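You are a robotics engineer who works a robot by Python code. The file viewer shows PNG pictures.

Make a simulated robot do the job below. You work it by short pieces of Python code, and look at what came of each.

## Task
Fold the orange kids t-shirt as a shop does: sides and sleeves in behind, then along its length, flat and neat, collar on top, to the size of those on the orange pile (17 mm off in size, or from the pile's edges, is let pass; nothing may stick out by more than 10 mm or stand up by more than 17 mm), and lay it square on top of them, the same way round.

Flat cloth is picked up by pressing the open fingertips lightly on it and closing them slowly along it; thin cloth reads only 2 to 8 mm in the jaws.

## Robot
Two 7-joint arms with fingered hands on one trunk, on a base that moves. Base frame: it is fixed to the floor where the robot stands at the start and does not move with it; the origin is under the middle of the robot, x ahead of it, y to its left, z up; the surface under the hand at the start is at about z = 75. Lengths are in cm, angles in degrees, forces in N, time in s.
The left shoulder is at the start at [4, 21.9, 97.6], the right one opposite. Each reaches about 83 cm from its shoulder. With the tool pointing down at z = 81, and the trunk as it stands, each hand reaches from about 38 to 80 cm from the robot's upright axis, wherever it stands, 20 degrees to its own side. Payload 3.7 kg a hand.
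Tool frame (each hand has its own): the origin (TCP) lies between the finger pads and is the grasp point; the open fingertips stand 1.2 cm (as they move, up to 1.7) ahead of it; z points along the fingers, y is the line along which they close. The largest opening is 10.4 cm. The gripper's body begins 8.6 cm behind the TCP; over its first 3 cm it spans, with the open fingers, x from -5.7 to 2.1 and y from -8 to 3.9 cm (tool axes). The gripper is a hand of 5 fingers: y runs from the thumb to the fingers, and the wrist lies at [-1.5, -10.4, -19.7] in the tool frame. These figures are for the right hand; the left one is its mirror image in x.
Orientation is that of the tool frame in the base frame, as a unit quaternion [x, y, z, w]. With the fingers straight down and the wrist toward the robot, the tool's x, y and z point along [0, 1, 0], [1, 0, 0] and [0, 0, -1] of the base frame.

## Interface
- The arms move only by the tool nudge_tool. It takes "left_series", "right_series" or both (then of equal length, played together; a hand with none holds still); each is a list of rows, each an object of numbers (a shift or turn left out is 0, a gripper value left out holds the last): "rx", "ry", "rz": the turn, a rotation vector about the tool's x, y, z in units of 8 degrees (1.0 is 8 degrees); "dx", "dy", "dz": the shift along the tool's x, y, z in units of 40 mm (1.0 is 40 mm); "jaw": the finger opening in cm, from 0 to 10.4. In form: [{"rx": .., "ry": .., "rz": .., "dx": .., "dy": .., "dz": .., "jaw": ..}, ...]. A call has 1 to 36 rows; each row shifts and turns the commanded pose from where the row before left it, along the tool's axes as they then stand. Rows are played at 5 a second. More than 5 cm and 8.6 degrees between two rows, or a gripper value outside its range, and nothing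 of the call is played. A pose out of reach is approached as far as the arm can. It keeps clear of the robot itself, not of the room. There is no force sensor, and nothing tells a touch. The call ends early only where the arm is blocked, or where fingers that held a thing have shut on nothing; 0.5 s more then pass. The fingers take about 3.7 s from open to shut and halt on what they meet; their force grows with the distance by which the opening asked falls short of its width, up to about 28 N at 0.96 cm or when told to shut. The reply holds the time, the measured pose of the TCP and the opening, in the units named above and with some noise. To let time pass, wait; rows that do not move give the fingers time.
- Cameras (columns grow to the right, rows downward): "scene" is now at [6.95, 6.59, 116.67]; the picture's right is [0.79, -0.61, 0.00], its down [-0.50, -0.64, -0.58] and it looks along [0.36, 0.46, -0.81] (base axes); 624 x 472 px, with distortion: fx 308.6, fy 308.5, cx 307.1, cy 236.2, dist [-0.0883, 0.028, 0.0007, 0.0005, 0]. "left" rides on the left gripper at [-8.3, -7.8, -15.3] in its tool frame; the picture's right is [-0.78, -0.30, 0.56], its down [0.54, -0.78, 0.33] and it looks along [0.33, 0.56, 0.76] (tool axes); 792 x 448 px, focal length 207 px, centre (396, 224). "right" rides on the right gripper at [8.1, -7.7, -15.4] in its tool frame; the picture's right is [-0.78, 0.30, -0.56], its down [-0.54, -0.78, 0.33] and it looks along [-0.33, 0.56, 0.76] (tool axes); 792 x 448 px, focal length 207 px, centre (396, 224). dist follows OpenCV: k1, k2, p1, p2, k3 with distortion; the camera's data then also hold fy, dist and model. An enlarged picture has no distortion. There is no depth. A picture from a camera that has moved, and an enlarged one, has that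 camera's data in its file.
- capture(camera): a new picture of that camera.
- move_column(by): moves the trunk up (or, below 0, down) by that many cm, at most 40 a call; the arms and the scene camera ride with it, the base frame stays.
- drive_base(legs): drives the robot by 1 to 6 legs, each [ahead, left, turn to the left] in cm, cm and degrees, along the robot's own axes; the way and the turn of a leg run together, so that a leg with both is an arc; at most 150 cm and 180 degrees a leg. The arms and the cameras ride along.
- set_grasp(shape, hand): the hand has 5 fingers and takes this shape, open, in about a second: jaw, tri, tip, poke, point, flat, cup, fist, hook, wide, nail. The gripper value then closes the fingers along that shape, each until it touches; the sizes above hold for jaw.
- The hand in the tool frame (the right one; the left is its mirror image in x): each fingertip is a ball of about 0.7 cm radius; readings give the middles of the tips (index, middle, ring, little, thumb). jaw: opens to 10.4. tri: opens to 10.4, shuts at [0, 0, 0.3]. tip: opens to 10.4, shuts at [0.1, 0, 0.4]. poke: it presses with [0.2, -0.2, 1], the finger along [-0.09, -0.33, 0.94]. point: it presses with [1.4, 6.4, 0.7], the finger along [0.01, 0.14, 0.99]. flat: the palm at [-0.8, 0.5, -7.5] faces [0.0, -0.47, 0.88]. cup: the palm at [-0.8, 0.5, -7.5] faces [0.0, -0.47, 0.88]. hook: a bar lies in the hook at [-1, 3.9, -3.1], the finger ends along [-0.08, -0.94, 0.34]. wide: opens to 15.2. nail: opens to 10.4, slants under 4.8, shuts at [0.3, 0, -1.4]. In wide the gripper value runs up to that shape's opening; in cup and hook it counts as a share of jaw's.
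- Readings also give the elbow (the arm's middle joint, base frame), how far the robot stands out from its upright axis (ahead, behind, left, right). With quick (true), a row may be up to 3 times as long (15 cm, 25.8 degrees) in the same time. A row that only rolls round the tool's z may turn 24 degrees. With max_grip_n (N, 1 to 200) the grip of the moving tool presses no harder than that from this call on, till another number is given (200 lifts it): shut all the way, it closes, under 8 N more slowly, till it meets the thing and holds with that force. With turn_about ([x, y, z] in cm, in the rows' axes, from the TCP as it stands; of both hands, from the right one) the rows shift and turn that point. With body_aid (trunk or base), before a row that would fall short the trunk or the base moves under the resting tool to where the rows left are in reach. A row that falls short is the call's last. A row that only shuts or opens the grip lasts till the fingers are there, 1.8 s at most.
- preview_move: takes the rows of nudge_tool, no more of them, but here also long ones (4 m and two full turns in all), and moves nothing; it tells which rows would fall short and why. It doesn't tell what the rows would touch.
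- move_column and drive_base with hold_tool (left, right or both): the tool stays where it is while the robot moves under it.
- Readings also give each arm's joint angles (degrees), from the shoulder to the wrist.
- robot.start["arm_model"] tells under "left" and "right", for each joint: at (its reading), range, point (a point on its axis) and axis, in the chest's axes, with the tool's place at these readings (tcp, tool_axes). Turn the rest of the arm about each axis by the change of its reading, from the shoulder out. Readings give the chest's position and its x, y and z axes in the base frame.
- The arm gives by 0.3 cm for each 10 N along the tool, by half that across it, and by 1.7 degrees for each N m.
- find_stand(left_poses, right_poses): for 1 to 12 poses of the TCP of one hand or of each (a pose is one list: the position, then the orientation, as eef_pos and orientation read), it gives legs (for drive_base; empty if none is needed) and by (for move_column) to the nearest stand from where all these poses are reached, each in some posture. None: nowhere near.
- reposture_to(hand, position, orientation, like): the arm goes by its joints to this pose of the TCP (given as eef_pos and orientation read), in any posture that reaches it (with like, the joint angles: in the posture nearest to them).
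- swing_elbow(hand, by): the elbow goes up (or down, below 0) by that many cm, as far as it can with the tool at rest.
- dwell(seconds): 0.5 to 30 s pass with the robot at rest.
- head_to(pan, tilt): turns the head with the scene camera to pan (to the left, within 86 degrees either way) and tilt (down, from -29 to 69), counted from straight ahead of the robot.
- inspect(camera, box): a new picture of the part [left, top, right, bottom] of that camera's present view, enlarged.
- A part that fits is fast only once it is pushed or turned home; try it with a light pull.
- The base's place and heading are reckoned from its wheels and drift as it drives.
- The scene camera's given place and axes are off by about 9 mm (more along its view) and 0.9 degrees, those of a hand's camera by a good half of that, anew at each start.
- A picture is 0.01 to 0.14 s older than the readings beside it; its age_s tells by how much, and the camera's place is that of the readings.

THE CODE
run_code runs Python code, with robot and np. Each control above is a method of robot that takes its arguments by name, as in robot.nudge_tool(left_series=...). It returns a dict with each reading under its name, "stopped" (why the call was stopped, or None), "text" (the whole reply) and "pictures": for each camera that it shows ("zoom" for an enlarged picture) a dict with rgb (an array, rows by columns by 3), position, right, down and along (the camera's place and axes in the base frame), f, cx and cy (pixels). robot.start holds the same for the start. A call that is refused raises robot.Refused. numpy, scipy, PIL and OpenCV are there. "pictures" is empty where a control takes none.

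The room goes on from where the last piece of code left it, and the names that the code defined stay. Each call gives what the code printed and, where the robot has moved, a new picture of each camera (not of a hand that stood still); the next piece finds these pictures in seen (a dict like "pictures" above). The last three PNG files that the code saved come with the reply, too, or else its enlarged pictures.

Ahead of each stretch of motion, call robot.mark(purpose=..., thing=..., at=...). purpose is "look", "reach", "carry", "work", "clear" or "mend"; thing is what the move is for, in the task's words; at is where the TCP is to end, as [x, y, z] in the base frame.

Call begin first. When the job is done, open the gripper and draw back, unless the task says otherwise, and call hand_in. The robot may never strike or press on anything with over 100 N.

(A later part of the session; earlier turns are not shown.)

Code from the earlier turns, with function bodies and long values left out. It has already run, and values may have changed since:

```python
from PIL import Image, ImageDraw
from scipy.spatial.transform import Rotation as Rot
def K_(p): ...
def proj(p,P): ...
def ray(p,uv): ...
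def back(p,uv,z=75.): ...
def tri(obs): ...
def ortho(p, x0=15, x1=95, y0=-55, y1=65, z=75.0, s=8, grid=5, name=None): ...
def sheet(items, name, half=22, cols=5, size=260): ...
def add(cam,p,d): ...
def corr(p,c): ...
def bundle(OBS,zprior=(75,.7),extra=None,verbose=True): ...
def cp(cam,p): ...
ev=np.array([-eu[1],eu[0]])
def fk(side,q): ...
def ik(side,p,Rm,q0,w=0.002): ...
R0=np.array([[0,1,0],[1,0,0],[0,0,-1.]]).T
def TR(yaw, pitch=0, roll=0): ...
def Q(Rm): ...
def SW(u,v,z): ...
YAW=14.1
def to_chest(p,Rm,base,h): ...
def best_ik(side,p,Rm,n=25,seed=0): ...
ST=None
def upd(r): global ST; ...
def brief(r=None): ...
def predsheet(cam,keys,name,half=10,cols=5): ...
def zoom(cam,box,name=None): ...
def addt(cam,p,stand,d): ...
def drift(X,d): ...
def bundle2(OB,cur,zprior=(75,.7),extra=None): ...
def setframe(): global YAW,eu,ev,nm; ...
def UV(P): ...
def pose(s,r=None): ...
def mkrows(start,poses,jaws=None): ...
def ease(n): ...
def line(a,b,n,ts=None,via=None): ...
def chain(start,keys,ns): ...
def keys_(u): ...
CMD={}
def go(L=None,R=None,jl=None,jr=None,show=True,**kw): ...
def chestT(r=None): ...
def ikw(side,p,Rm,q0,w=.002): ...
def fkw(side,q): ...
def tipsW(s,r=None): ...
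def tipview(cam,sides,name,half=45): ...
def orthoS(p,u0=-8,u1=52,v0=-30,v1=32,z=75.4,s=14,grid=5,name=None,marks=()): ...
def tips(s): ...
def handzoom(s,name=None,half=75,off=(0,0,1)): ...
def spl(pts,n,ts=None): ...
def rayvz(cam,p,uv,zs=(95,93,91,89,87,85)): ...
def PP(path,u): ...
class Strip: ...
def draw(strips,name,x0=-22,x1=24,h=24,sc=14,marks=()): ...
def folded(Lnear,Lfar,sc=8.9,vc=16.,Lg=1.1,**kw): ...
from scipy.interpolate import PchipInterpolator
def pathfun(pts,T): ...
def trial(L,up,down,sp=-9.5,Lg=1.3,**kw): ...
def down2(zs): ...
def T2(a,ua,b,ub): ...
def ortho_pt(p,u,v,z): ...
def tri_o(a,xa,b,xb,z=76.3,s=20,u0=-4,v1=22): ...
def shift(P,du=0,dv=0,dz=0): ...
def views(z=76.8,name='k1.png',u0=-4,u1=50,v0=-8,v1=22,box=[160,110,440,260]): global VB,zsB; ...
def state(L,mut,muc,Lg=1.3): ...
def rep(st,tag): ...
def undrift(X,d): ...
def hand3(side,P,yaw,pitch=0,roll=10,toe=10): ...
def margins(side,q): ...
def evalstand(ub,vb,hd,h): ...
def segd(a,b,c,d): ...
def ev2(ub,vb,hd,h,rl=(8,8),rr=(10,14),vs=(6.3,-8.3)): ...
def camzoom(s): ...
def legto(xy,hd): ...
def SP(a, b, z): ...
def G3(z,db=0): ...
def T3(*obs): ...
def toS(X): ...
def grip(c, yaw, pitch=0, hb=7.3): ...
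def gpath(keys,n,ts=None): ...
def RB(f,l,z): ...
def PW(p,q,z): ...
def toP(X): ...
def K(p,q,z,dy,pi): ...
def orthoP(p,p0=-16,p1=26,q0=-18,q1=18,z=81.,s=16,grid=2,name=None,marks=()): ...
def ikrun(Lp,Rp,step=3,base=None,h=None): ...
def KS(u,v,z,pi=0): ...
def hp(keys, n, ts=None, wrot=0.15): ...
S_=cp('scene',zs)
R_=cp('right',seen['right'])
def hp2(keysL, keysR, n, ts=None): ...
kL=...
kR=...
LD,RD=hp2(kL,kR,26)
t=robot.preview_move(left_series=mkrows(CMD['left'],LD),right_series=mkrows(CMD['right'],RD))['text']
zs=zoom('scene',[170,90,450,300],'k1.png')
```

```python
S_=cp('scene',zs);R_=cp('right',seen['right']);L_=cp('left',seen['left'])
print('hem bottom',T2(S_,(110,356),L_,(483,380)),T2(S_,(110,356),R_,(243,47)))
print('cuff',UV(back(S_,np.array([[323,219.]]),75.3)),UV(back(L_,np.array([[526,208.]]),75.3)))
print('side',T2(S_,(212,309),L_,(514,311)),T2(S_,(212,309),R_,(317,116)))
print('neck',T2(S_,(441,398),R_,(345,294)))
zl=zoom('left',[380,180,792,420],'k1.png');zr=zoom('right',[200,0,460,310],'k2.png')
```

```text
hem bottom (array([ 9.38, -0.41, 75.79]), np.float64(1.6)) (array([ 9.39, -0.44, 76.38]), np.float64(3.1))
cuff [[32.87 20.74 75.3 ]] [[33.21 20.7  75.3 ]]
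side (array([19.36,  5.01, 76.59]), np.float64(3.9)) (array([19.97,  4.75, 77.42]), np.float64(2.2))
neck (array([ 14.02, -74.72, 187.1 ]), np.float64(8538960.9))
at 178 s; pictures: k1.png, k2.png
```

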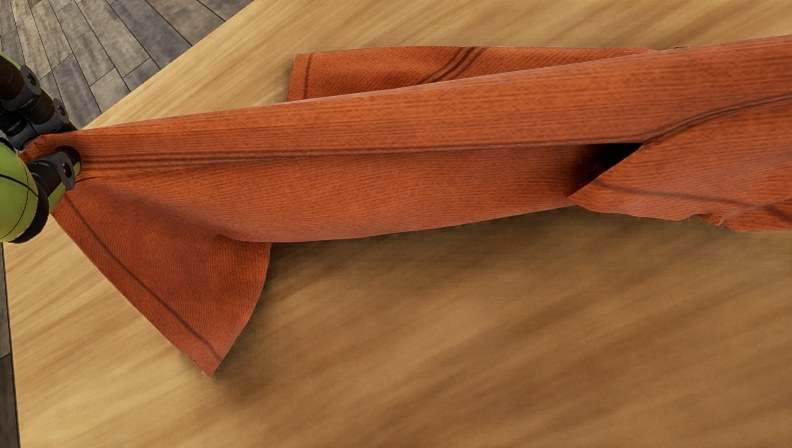

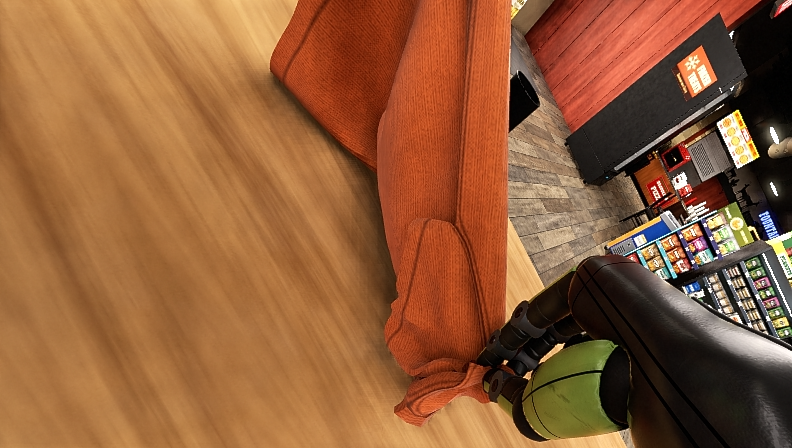

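```python
def cur(s):
    p,Rm=CMD.get(s) or pose(s);e=Rot.from_matrix(Rm@R0.T).as_euler('ZXY',degrees=True)
    return [*UV(p),e[0]-(YAW-1),-e[2],e[1]]
print(np.round(cur('left'),1),np.round(cur('right'),1))
kL=[cur('left'),[10,-11.5,89.5,-2,3,0],[6.5,-25.3,77.4,4,-16,0]]
kR=[cur('right'),[41,-14.5,83.2,28,2,-6],[38.5,-21.5,77.5,26,-4,-3]]
LD,RD=hp2(kL,kR,15)
t=robot.preview_move(left_series=mkrows(CMD['left'],LD),right_series=mkrows(CMD['right'],RD))['text'];print(t[:300])
ikrun(LD,RD,step=3)
print([round(float(np.linalg.norm(l[0]-r[0])),1) for l,r in zip(LD,RD)])
if t.startswith('every row'):
    go(L=LD,R=RD,jl=[0]*15,jr=[0]*15,show=False)
    zs=zoom('scene',[150,160,450,385],'k1.png')
```

```text
[14.1  2.9 99.5 -7.7 20.9  0. ] [42.8 -7.3 88.4 30.   7.6 -9.7]
every row is in reach
left fingertips at the last pose, as now bent (base frame): [[21.0, 43.2, 76.5], [20.3, 44.6, 76.8], [19.5, 46.1, 77.1], [19.6, 47.7, 78.3], [19.9, 43.2, 77.5]]
right fingertips at the last pose, as now bent (base frame): [[31.1, 14.1, 76.9], [32.1, 12.6, 77.1], [32.5, 11.1, 77
[ 81.  51. -82. 121.  36. -72.  71.] [  96.   51. -117.  125. -146.   51. -114.] 0.0 arms 32.1 cams 22.1
[ 77.  56. -85. 130.  38. -77.  76.] [  93.   50. -117.  129. -149.   55. -109.] 0.0 arms 31.8 cams 21.0
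[ 71.  60. -89. 137.  38. -80.  82.] [  87.   48. -118.  132. -153.   60. -103.] 0.0 arms 31.8 cams 19.8
[ 64.  64. -94. 140.  35. -79.  86.] [  82.   45. -119.  133. -156.   64.  -98.] 0.0 arms 32.0 cams 18.9
[ 59.  65. -97. 139.  32. -77.  88.] [  79.   43. -119.  133. -158.   66.  -96.] 0.0 arms 32.2 cams 18.6
[32.3, 32.2, 32.1, 32.0, 31.9, 31.8, 31.8, 31.8, 31.8, 31.8, 31.9, 32.0, 32.1, 32.2, 32.2]
right uvz [ 38.38 -21.5   77.6 ] err [-0.03  0.12  0.1 ] [ 0.25 -0.22  0.13] open 0.0
left uvz [  6.44 -25.33  77.4 ] err [-0.05  0.05  0.  ] [0.2  0.05 0.09] open 0.3
at 181 s; pictures: scene, right, left, k1.png
```

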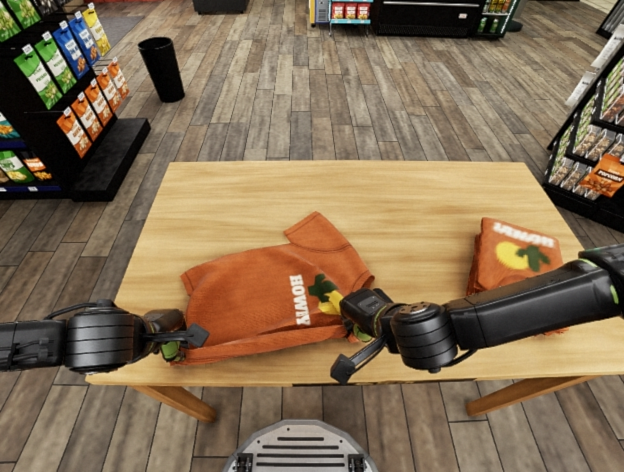

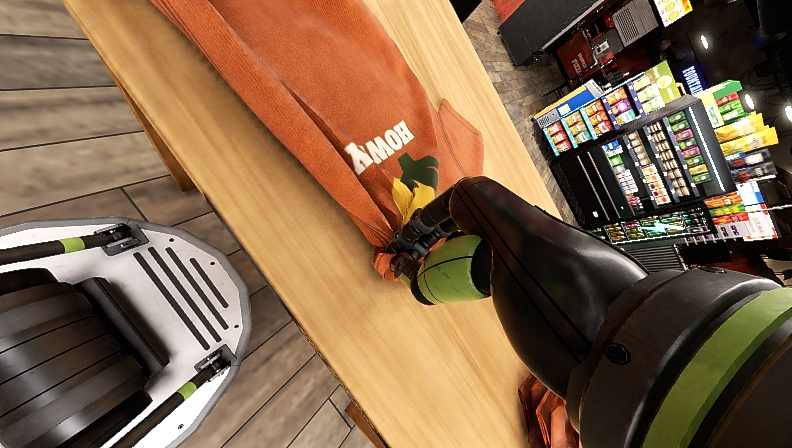

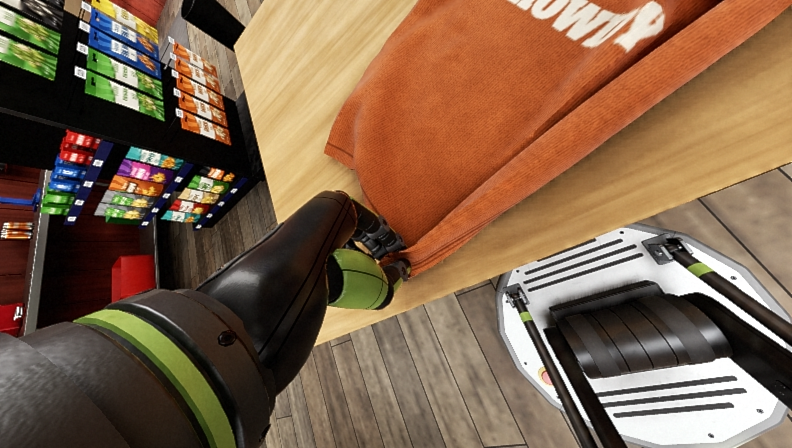

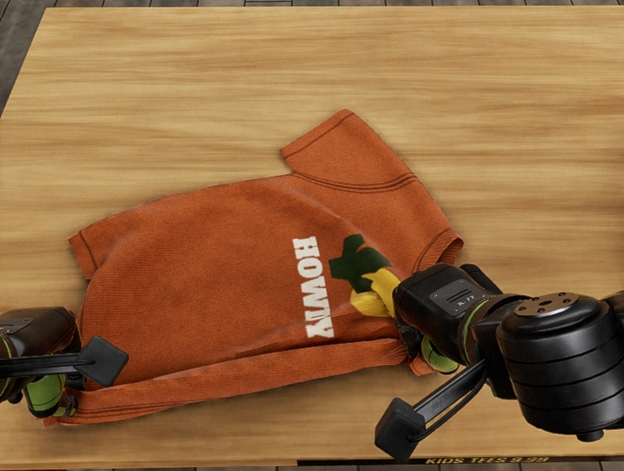

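```python
S_=cp('scene',zs)
orthoS(S_,-6,52,-30,22,z=75.5,s=18,grid=5,name='k1.png')
zl=zoom('left',[280,60,560,300],'k2.png')
z2=zoom('scene',[160,240,260,330],'k3.png')
```

```text
at 181 s; pictures: k1.png, k2.png, k3.png
```

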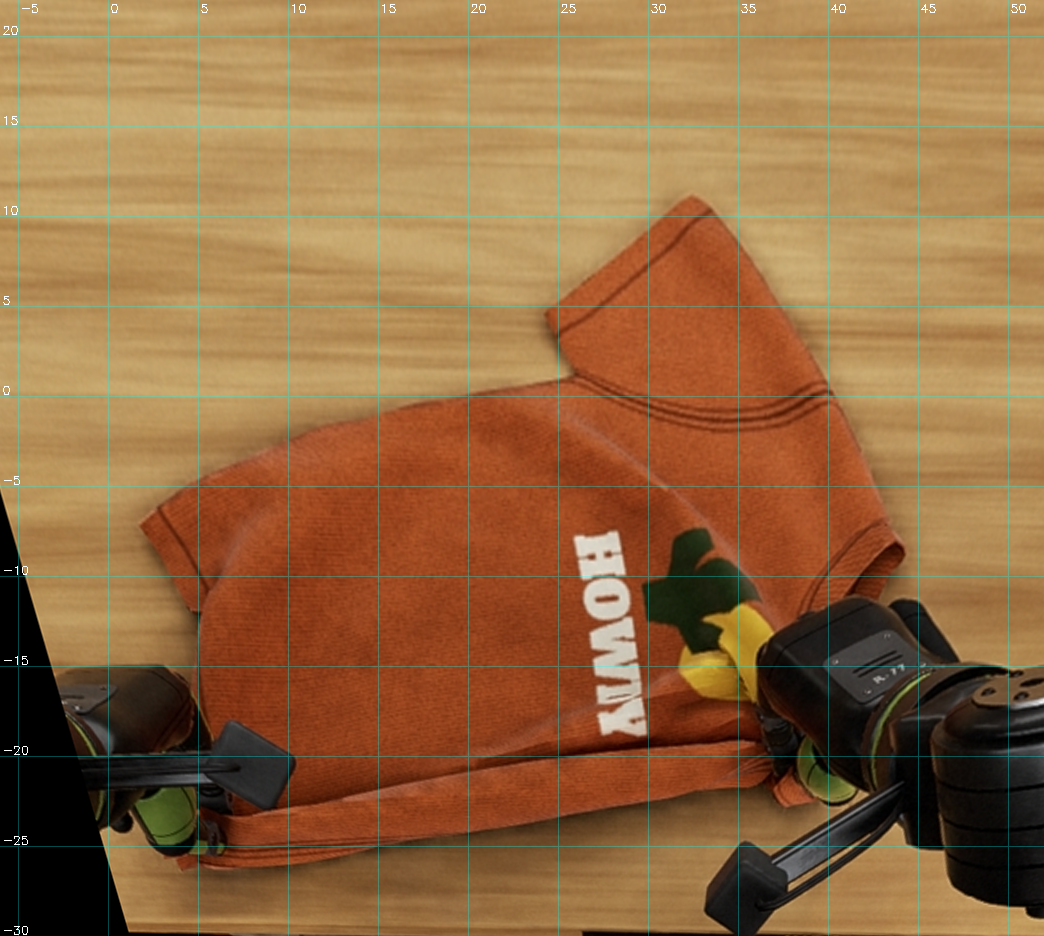

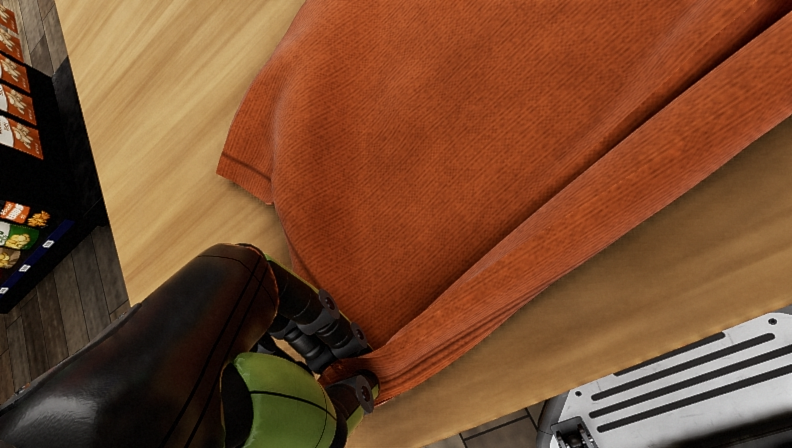

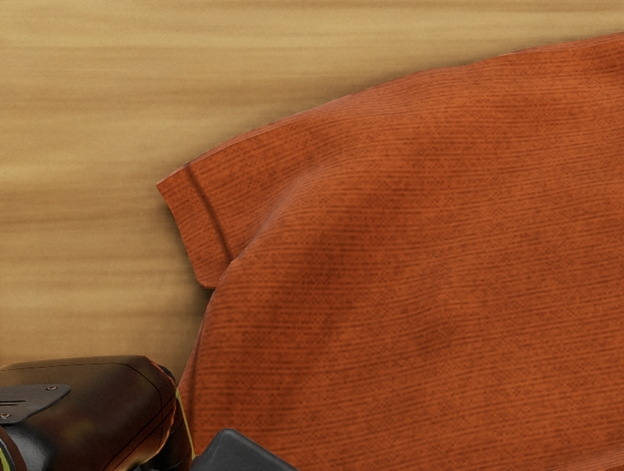

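```python
cl,cr=cur('left'),cur('right')
robot.mark(purpose='reach',thing='orange kids t-shirt (far fold line)',at=list(SW(39,-5,85)))
pre=4
L0=[(SW(cl[0],cl[1]-.1*i,cl[2]+.25*i*i/2),CMD['left'][1]) for i in range(pre)]
R0_=[(SW(cr[0],cr[1],cr[2]+.25*i*i/2),CMD['right'][1]) for i in range(pre)]
kL=[[*UV(L0[-1][0]),*cl[3:]],[6,-24.5,83.5,4,-14,0],[4.5,-18,86.5,8,-6,0],[3.5,-11,85,12,4,0]]
kR=[[*UV(R0_[-1][0]),*cr[3:]],[38.8,-21,84,24,-3,-3],[39.5,-13,87,14,0,0],[39.3,-5,85,5,0,0]]
L1,R1=hp2(kL,kR,12)
LL=L0+L1;RR=R0_+R1
t=robot.preview_move(left_series=mkrows(CMD['left'],LL),right_series=mkrows(CMD['right'],RR))['text'];print(t[:300])
js=[1.3,2.3,3.3,4.0]+[4.4]*12
if t.startswith('every row'):
    go(L=LL,R=RR,jl=js,jr=js,show=False)
    zs=zoom('scene',[150,160,450,385],'k1.png')
```

```text
left hand would fall short: row 7 (row 7: joint 4 at its end (1 is at the shoulder); short by 1.4 cm and 1.0 degrees; another posture of the arm reaches the last pose; with body_aid the robot looks for a place from which the rows are in reach)
left fingertips at the last pose, as now bent (base fram
at 181 s; pictures: scene
```

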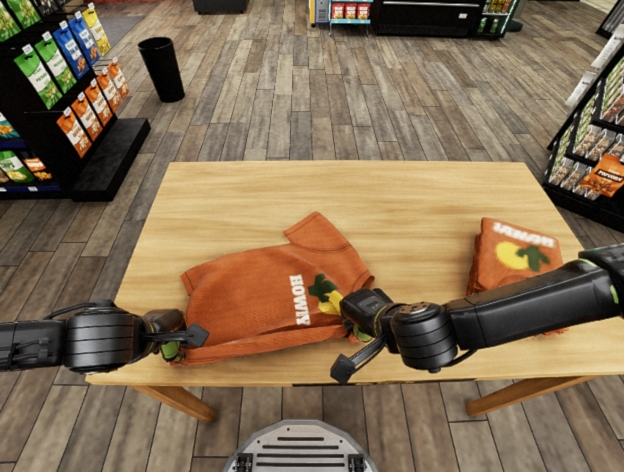

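```python
L0=[(SW(cl[0],cl[1],cl[2]+.25*i*i/2),TR(YAW-1+cl[3],cl[4]-1.2*i,0)) for i in range(pre)]
kL=[[*UV(L0[-1][0]),4,cl[4]-3.6,0],[5.8,-23.5,83,4,-24,0],[4.5,-17,86,8,-12,0],[3.5,-11,85,12,2,0]]
L1,R1=hp2(kL,kR,12)
LL=L0+L1;RR=R0_+R1
t=robot.preview_move(left_series=mkrows(CMD['left'],LL),right_series=mkrows(CMD['right'],RR))['text'];print(t[:300])
if t.startswith('every row'):
    go(L=LL,R=RR,jl=js,jr=js,show=False)
    zs=zoom('scene',[150,160,450,385],'k1.png')
```

```text
every row is in reach
left fingertips at the last pose, as now bent (base frame): [[34.5, 49.5, 84.5], [33.5, 50.8, 84.7], [32.4, 52.1, 84.9], [32.0, 53.6, 86.2], [33.2, 49.3, 85.1]]
right fingertips at the last pose, as now bent (base frame): [[47.7, 16.9, 84.5], [48.1, 15.1, 84.6], [48.0, 13.5, 85
right uvz [39.26 -5.02 84.99] err [-0.03  0.03 -0.01] [-0.14 -0.18 -0.15] open 4.51
left uvz [  3.51 -10.97  84.95] err [ 0.03 -0.01 -0.05] [-0.09 -0.01 -0.06] open 4.02
at 186 s; pictures: scene, right, left, k1.png
```

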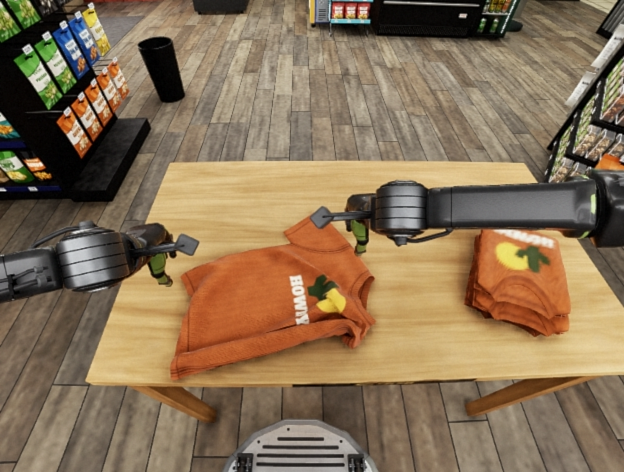

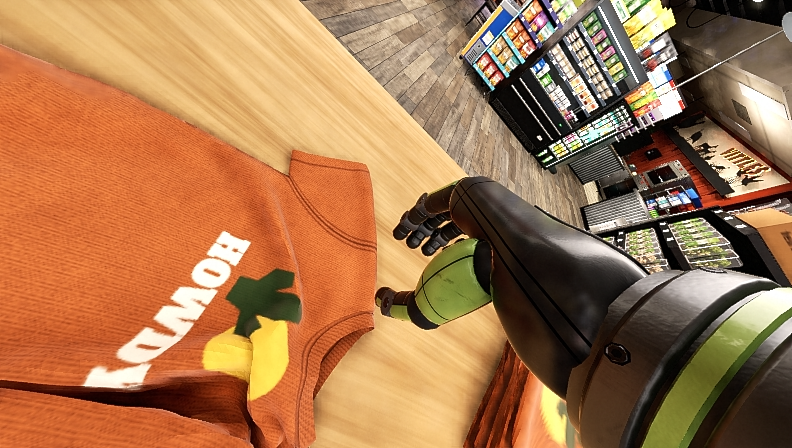

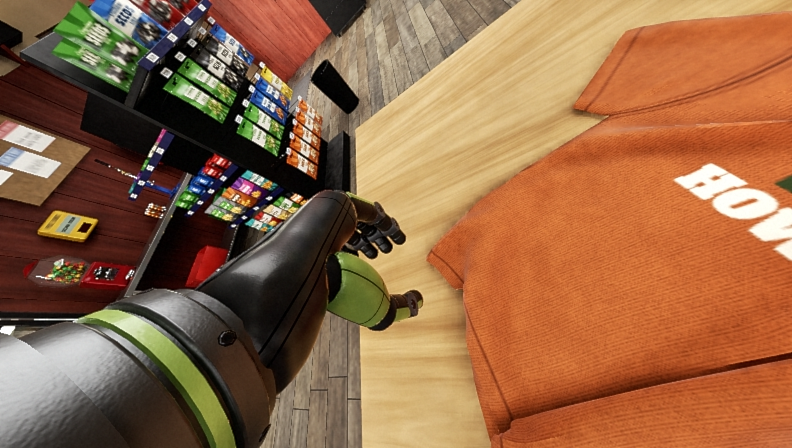

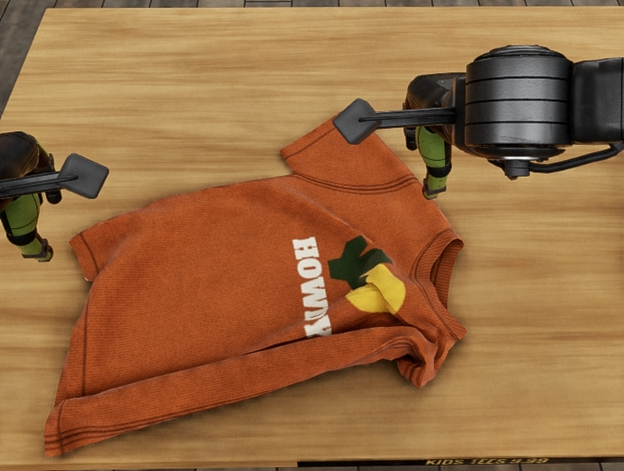

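```python
S_=cp('scene',zs)
zl=zoom('left',[400,130,660,400],'k2.png');L_=cp('left',zl)
zr=zoom('right',[180,130,420,400]);R_=cp('right',zr)
orthoS(S_,-6,52,-32,16,z=75.5,s=18,grid=5,name='k1.png')
A=orthoS(L_,-2,20,-24,2,z=75.5,s=24,grid=2);B=orthoS(R_,24,48,-14,12,z=75.5,s=24,grid=2)
Image.fromarray(np.hstack([A,B])).save('k3.png')
```

```text
at 186 s; pictures: k2.png, k1.png, k3.png
```

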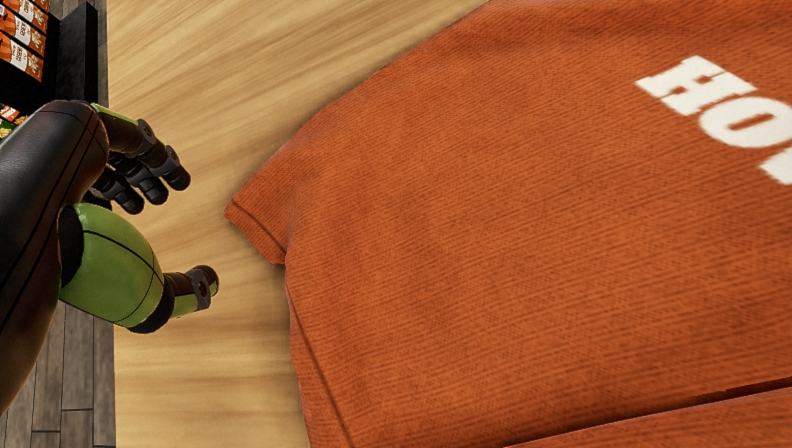

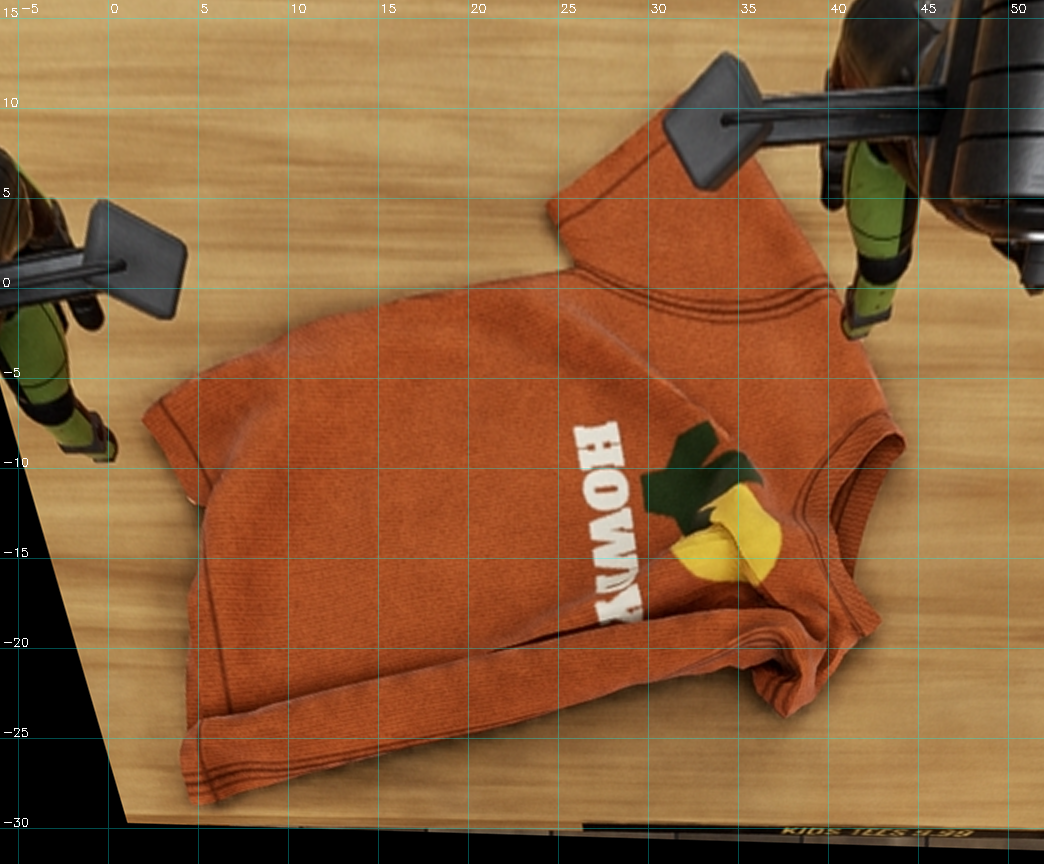

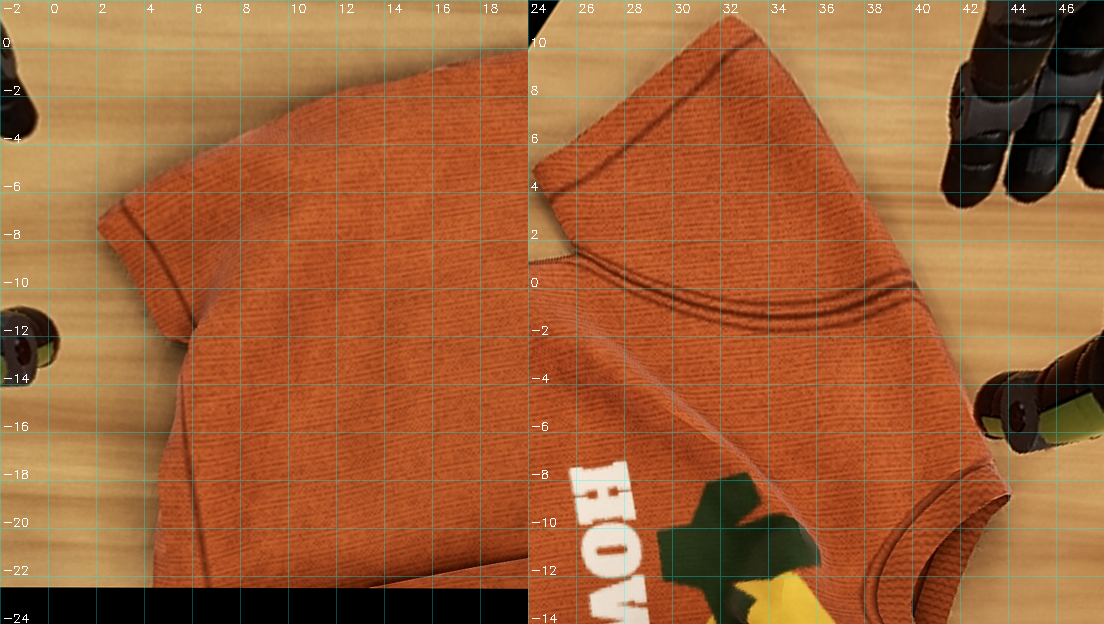

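```python
def byTip(u,v,z,yaw,pitch,roll,off):
    Rm=TR(YAW-1+yaw,pitch,roll);return [*UV(SW(u,v,z)-Rm@np.array(off)),yaw,pitch,roll]
off=[.25,3.75,.42]
robot.mark(purpose='work',thing='orange kids t-shirt (stroke the hem flat)',at=list(SW(3,-6,77.6)))
kL=[cur('left'),byTip(4.8,-7.8,80,22,-18,0,off),byTip(4.9,-8,77.2,25,-25,0,off)]
kR=[cur('right'),[38.8,-4.6,80.5,6,0,0],[38.7,-4.6,77.3,6,0,0]]
L1,R1=hp2(kL,kR,6)
kL2=[kL[-1],byTip(4.9,-8,75.68,25,-25,0,off)];kR2=[kR[-1],[38.7,-4.6,76.05,6,0,0]]
L2,R2=hp2(kL2,kR2,3,ts=[.55,.9,1])
kL3=[kL2[-1],byTip(3.5,-5.5,75.68,17,-25,0,off),byTip(2.5,-2.9,75.68,9,-25,0,off)]
L3,R3=hp2(kL3,[kR2[-1]]*3,7)
LL=L1+L2+L3;RR=R1+R2+R3
t=robot.preview_move(left_series=mkrows(CMD['left'],LL),right_series=mkrows(CMD['right'],RR))['text'];print(t[:300])
if t.startswith('every row'):
    go(L=LL,R=RR,jl=[5,5.5]+[6]*14,jr=[4.4]*16,show=False)
    print(UV(tipsW('left')),UV(tipsW('right')))
    zs=zoom('scene',[150,160,450,385],'k1.png');zl=handzoom('left','k2.png',half=110);zr=handzoom('right','k3.png',half=110)
```

```text
every row is in reach
left fingertips at the last pose, as now bent (base frame): [[40.4, 51.2, 76.0], [39.8, 52.8, 76.0], [39.5, 54.4, 76.4], [39.6, 56.0, 77.4], [35.2, 50.0, 78.6]]
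right fingertips at the last pose, as now bent (base frame): [[49.8, 18.2, 75.6], [50.4, 16.6, 75.6], [50.9, 14.9, 76
right uvz [38.56 -4.58 76.39] err [-0.01  0.14  0.34] [ 0.28 -0.2  -0.16] open 4.24
left uvz [ 3.28 -6.   77.71] err [ 0.07 -0.07  0.06] [-0.17 -0.3  -0.16] open 6.13
[[ 3.45 -2.83 75.82]
 [ 1.73 -3.02 75.76]
 [ 0.15 -2.9  76.14]
 [-1.53 -2.48 77.03]
 [ 3.74 -9.55 79.05]] [[37.77 -1.69 75.84]
 [39.41 -1.56 75.93]
 [41.17 -1.49 76.39]
 [42.57 -1.13 77.58]
 [38.85 -7.63 76.06]]
at 190 s; pictures: scene, right, left, k1.png, k2.png, k3.png
```

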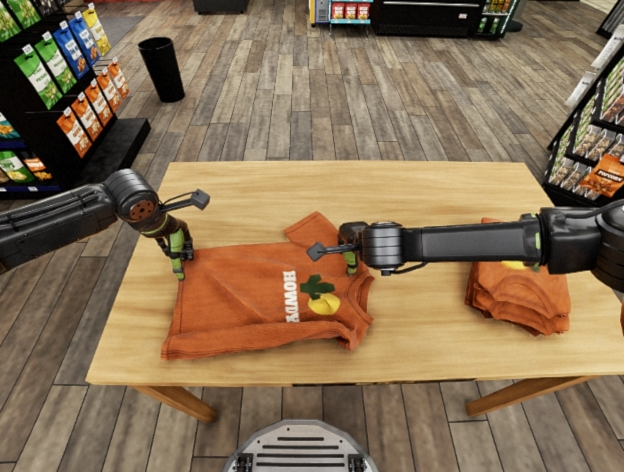

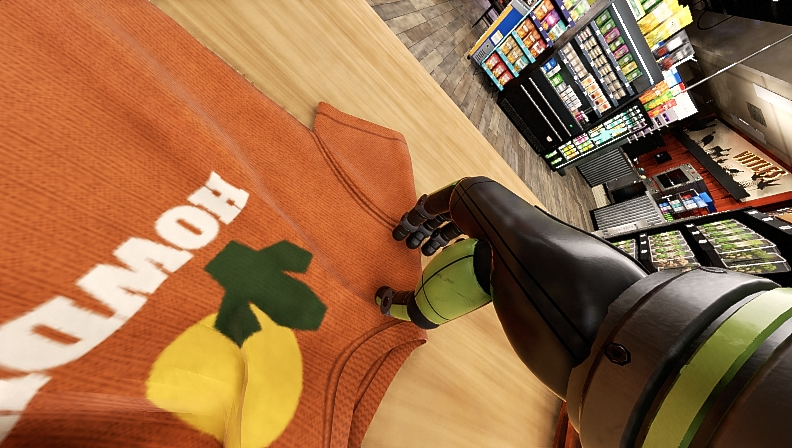

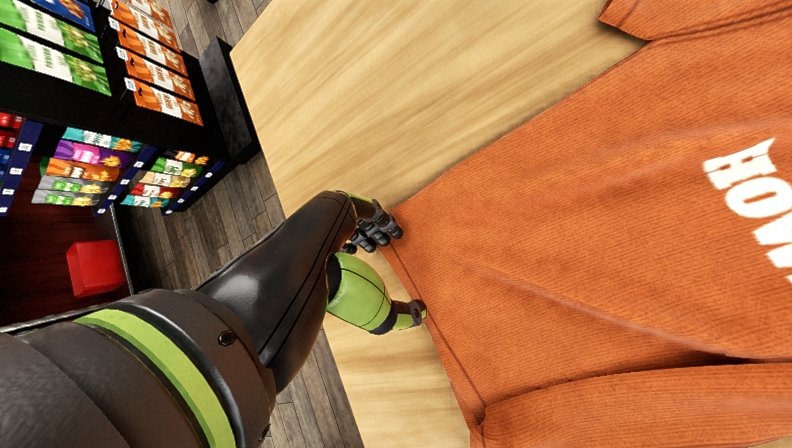

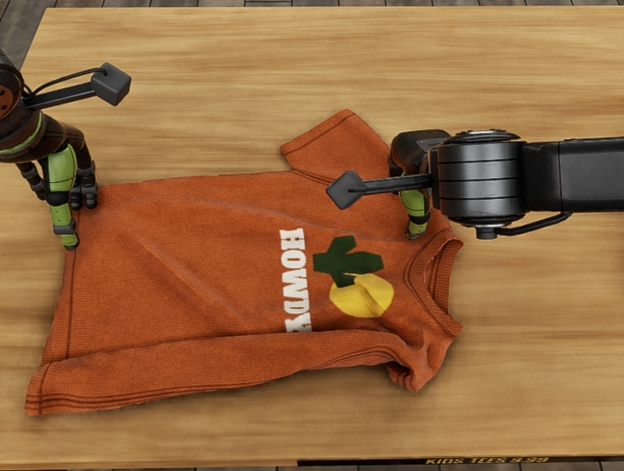

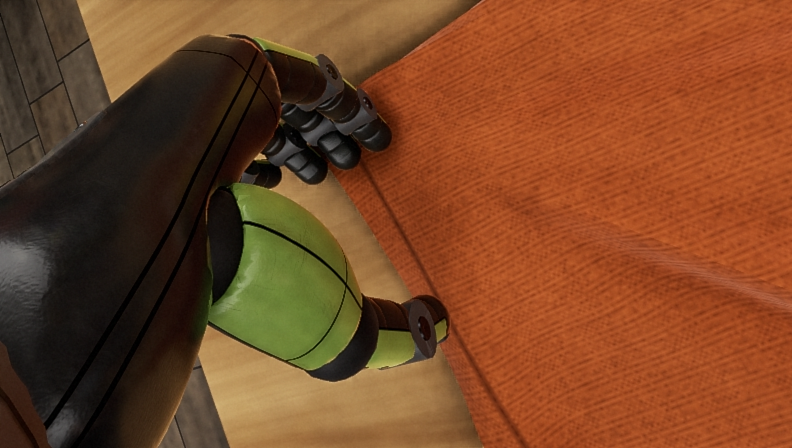

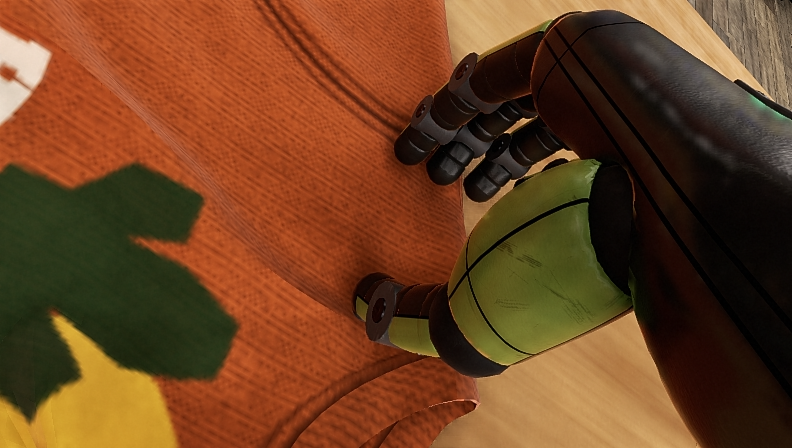

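```python
S_=cp('scene',zs);L_=cp('left',zl);R_=cp('right',zr)
orthoS(S_,-6,52,-32,16,z=75.4,s=18,grid=5,name='k1.png')
A=orthoS(L_,-4,14,-16,4,z=75.3,s=30,grid=2);B=orthoS(R_,28,46,-14,6,z=75.3,s=30,grid=2)
Image.fromarray(np.hstack([A,B])).save('k2.png')
z2=zoom('right',[120,280,360,448],'k3.png')
```

```text
at 190 s; pictures: k1.png, k2.png, k3.png
```

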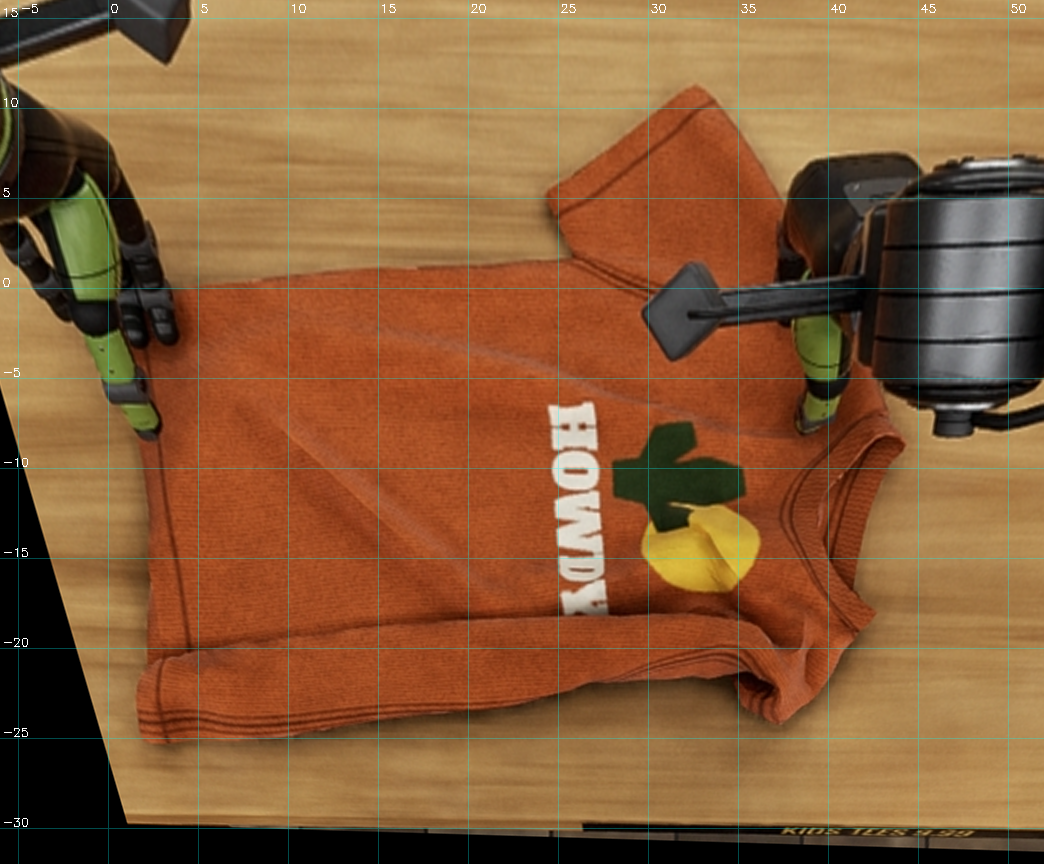

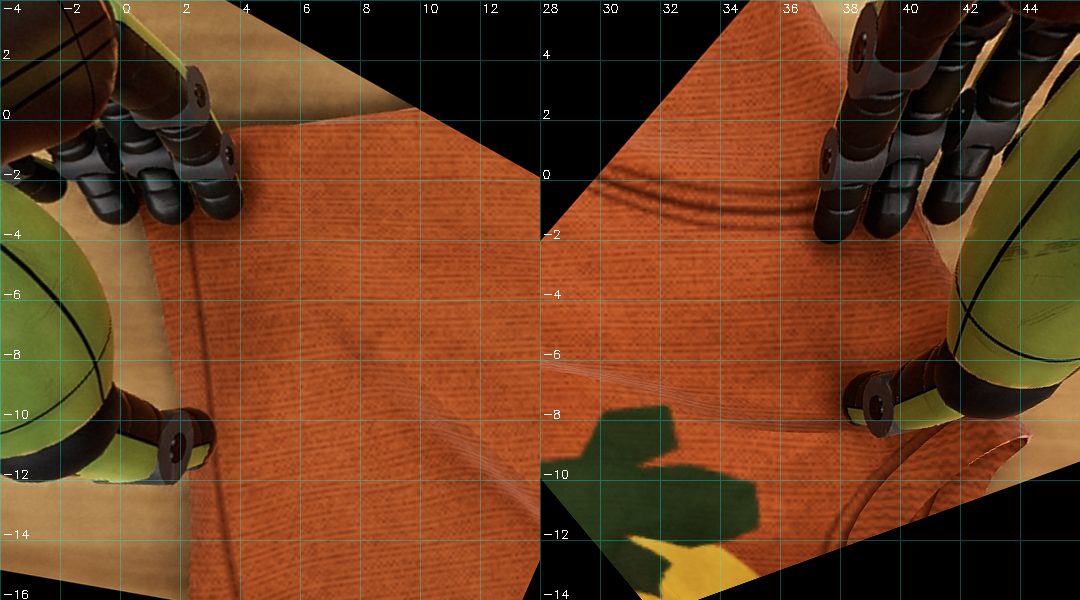

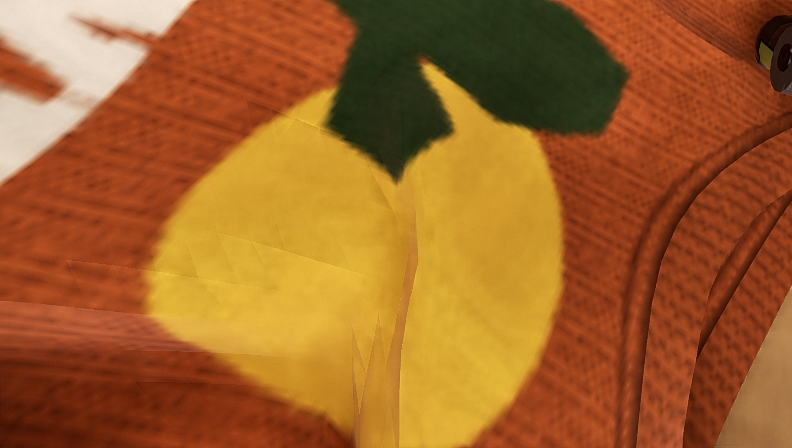

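```python
robot.mark(purpose='reach',thing='orange kids t-shirt (fold line at the hem)',at=list(SW(4.4,-7.35,76)))
c=cur('left')
kL=[c,[c[0]+.1,c[1]-.1,c[2]+1.1,9,-21,0],[4.2,-7.2,78.2,8,-4,0],[4.3,-7.35,77.,8,0,0],[4.3,-7.35,75.95,8,0,0]]
L1,_=hp2(kL,[cur('right')]*5,7)
go(L=L1,jl=[6,5.6,5.1,4.7,4.4,4.4,4.4],show=False)
print(UV(tipsW('left')))
zl=handzoom('left','k2.png',half=100)
orthoS(cp('left',zl),-4,14,-16,4,z=75.3,s=30,grid=2,name='k1.png');
```

```text
right uvz [38.55 -4.58 76.36] err [-0.01  0.15  0.31] [ 0.28 -0.2  -0.25] open 4.48
left uvz [ 4.35 -7.28 76.25] err [ 0.08 -0.04  0.3 ] [-0.1  -0.35 -0.19] open 4.43
[[  4.67  -4.26  75.92]
 [  2.92  -4.54  75.92]
 [  1.37  -4.6   76.17]
 [ -0.32  -4.65  77.46]
 [  4.82 -10.33  75.93]]
at 192 s; pictures: scene, left, k2.png, k1.png
```

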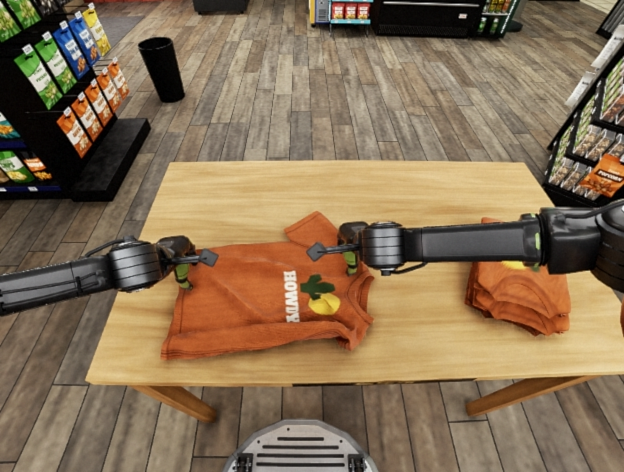

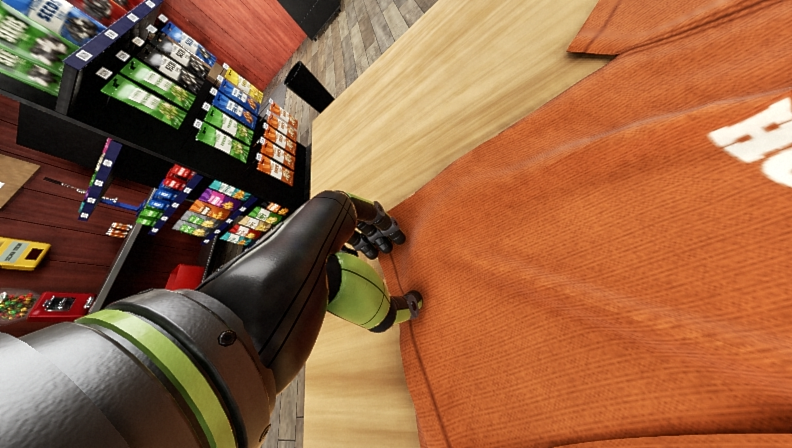

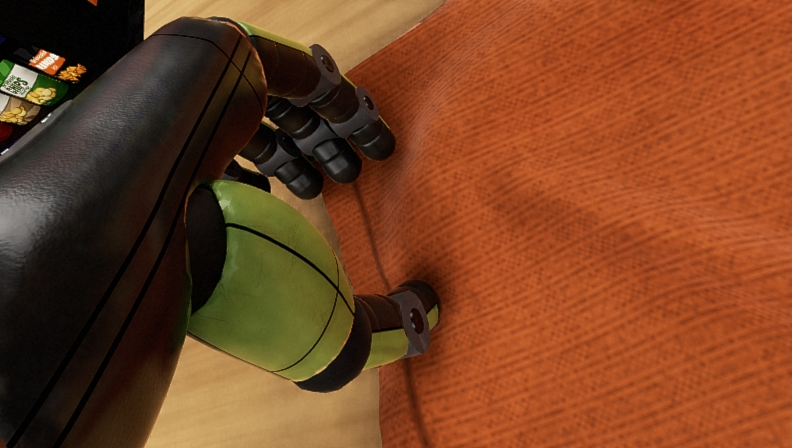

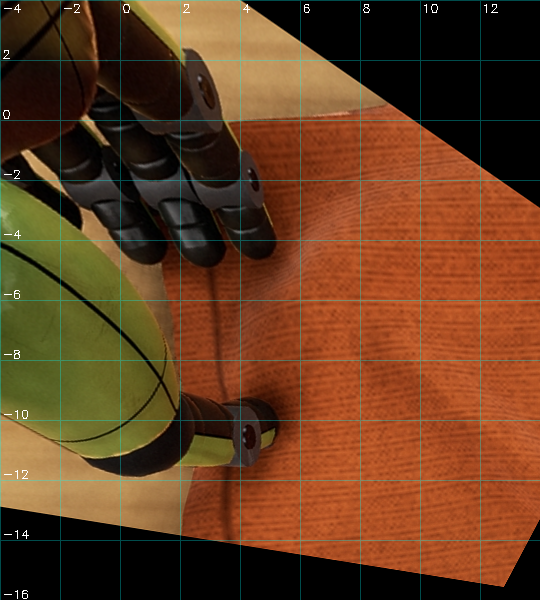

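```python
robot.mark(purpose='work',thing='orange kids t-shirt (fold the first side behind)',at=list(SW(40.2,19,112.5)))
bl=(SW(4.3,-7.35,76.0),CMD['left'][1]);br=(SW(38.7,-4.6,76.1),CMD['right'][1])
js=[4.0,3.6,3.2,2.8,2.4,2.0,1.6,1.2,0,0,0]
go(L=[bl]*len(js),R=[br]*len(js),jl=js,jr=js,show=False)
handzoom('left','k1.png',half=100);handzoom('right','k2.png',half=100)
kL=[cur('left'),[4.2,-7,82,7,0,0],[4.4,-4.5,92,4,5,0],[4.7,5,105,1,18,0],[4.9,19,112.5,0,30,0]]
kR=[cur('right'),[39,-4.8,82,5,0,0],[39.5,-3.3,92,3,5,0],[40,5.3,105,1,18,0],[40.2,19,112.5,0,30,0]]
LU,RU=hp2(kL,kR,22)
t=robot.preview_move(left_series=mkrows(CMD['left'],LU),right_series=mkrows(CMD['right'],RU))['text'];print(t[:200])
print([round(float(np.linalg.norm(l[0]-r[0])),1) for l,r in zip(LU,RU)])
if t.startswith('every row') and ST['left_opening']<1 and ST['right_opening']<1:
    go(L=LU,R=RU,jl=[0]*22,jr=[0]*22,show=False)
    zs=zoom('scene',[130,0,470,260],'k3.png')
```

```text
right uvz [38.6  -4.61 76.3 ] err [-0.03  0.1   0.2 ] [ 0.19 -0.13 -0.25] open 0.97
left uvz [ 4.41 -7.36 76.22] err [ 0.02 -0.11  0.22] [-0.17 -0.44 -0.19] open 0.54
every row is in reach
left fingertips at the last pose, as now bent (base frame): [[64.1, 55.0, 112.9], [63.1, 56.1, 112.6], [62.5, 57.6, 112.6], [61.7, 59.0, 113.9], [62.7, 54.9, 112.7]]
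right finger
[34.6, 34.7, 34.8, 34.9, 34.9, 35.0, 35.1, 35.1, 35.2, 35.2, 35.2, 35.3, 35.3, 35.3, 35.3, 35.3, 35.3, 35.3, 35.3, 35.3, 35.3, 35.3]
right uvz [ 40.19  18.87 112.51] err [-0.12 -0.02  0.01] [-0.07  0.    0.18] open 0.35
left uvz [  4.98  19.02 112.5 ] err [ 0.04 -0.07  0.  ] [ 0.03 -0.32 -0.05] open 0.24
at 200 s; pictures: scene, right, left, k1.png, k2.png, k3.png
```

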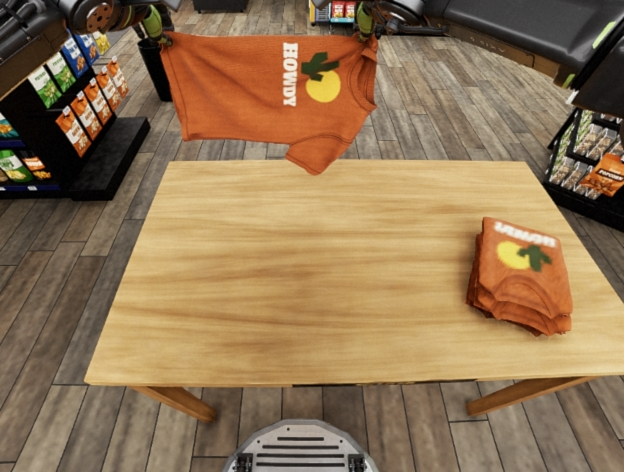

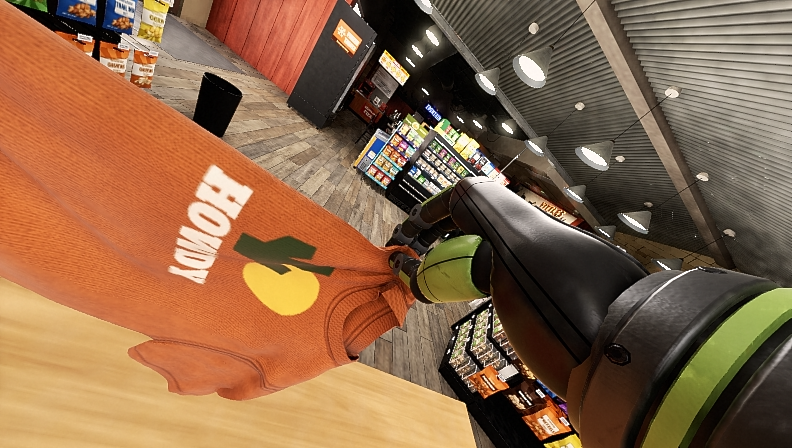

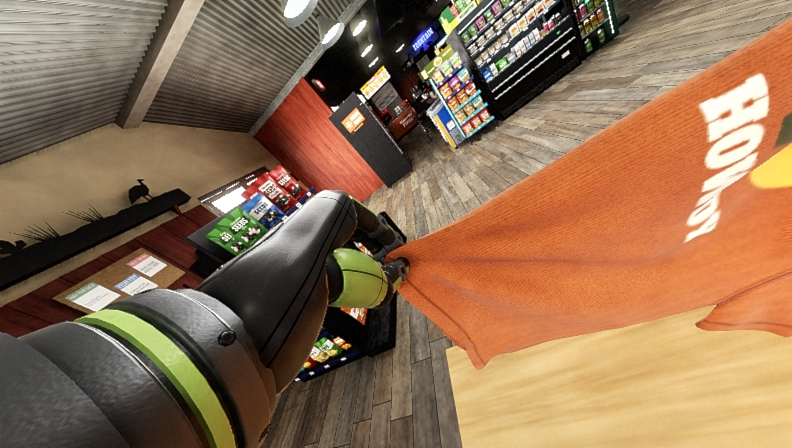

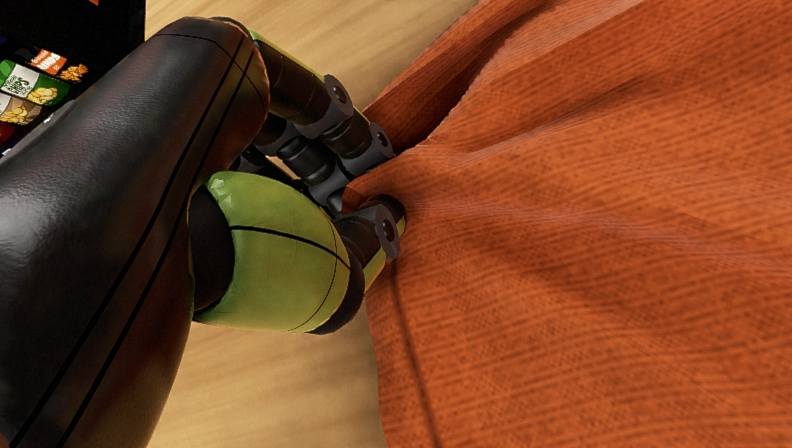

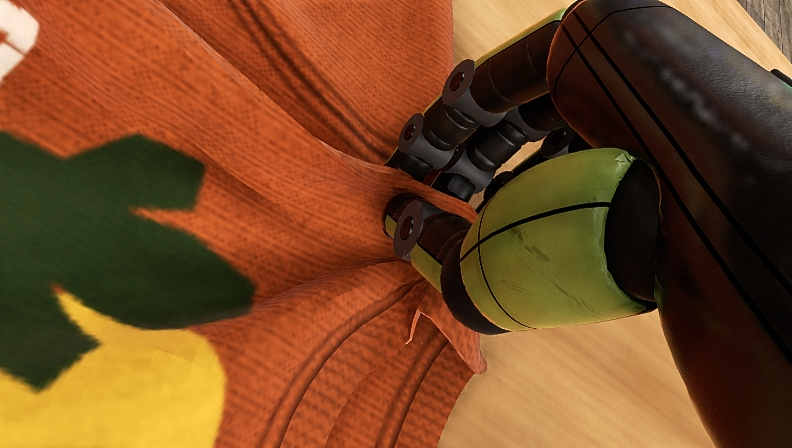

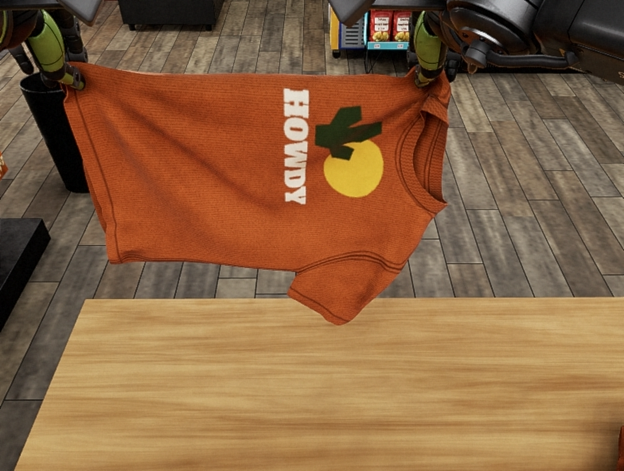

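```python
brief()
VB={c:robot.capture(camera=c)['pictures'][c] for c in('scene','left','right')}
zs=zoom('scene',[130,0,470,260],'k1.png');zr=zoom('right',[110,230,440,430],'k2.png');zl=zoom('left',[380,200,792,420],'k3.png')
```

```text
t 200.2 stopped None base [-4.21, 17.24, 11.2] chest [-3.87, 17.34, 114.23]
left [62.73, 54.82, 112.5] y [0.84 0.18 0.5 ] z [ 0.49  0.1  -0.86] open 0.24 q [93.1, 38.6, -75.2, 75.3, 43.9, -53.7, 46.2] elbow [17.31, 62.5, 116.19]
   tips [[-0.42, 1.45, 0.46], [1.17, 0.6, 0.29], [2.73, 0.29, 0.05], [4.24, 0.49, -1.31], [-0.11, 0.13, -0.11]]
right [70.5, 20.47, 112.51] y [0.85 0.18 0.5 ] z [ 0.49  0.1  -0.87] open 0.35 q [105.7, 23.4, -97.6, 69.5, -132.5, 51.2, -115.8] elbow [34.3, -8.5, 122.07]
   tips [[0.69, 1.22, 0.34], [-1.06, 0.84, 0.28], [-2.79, 0.5, 0.04], [-4.21, 0.71, -1.16], [0.15, 0.12, -0.14]]
at 202 s; pictures: k1.png, k2.png, k3.png
```

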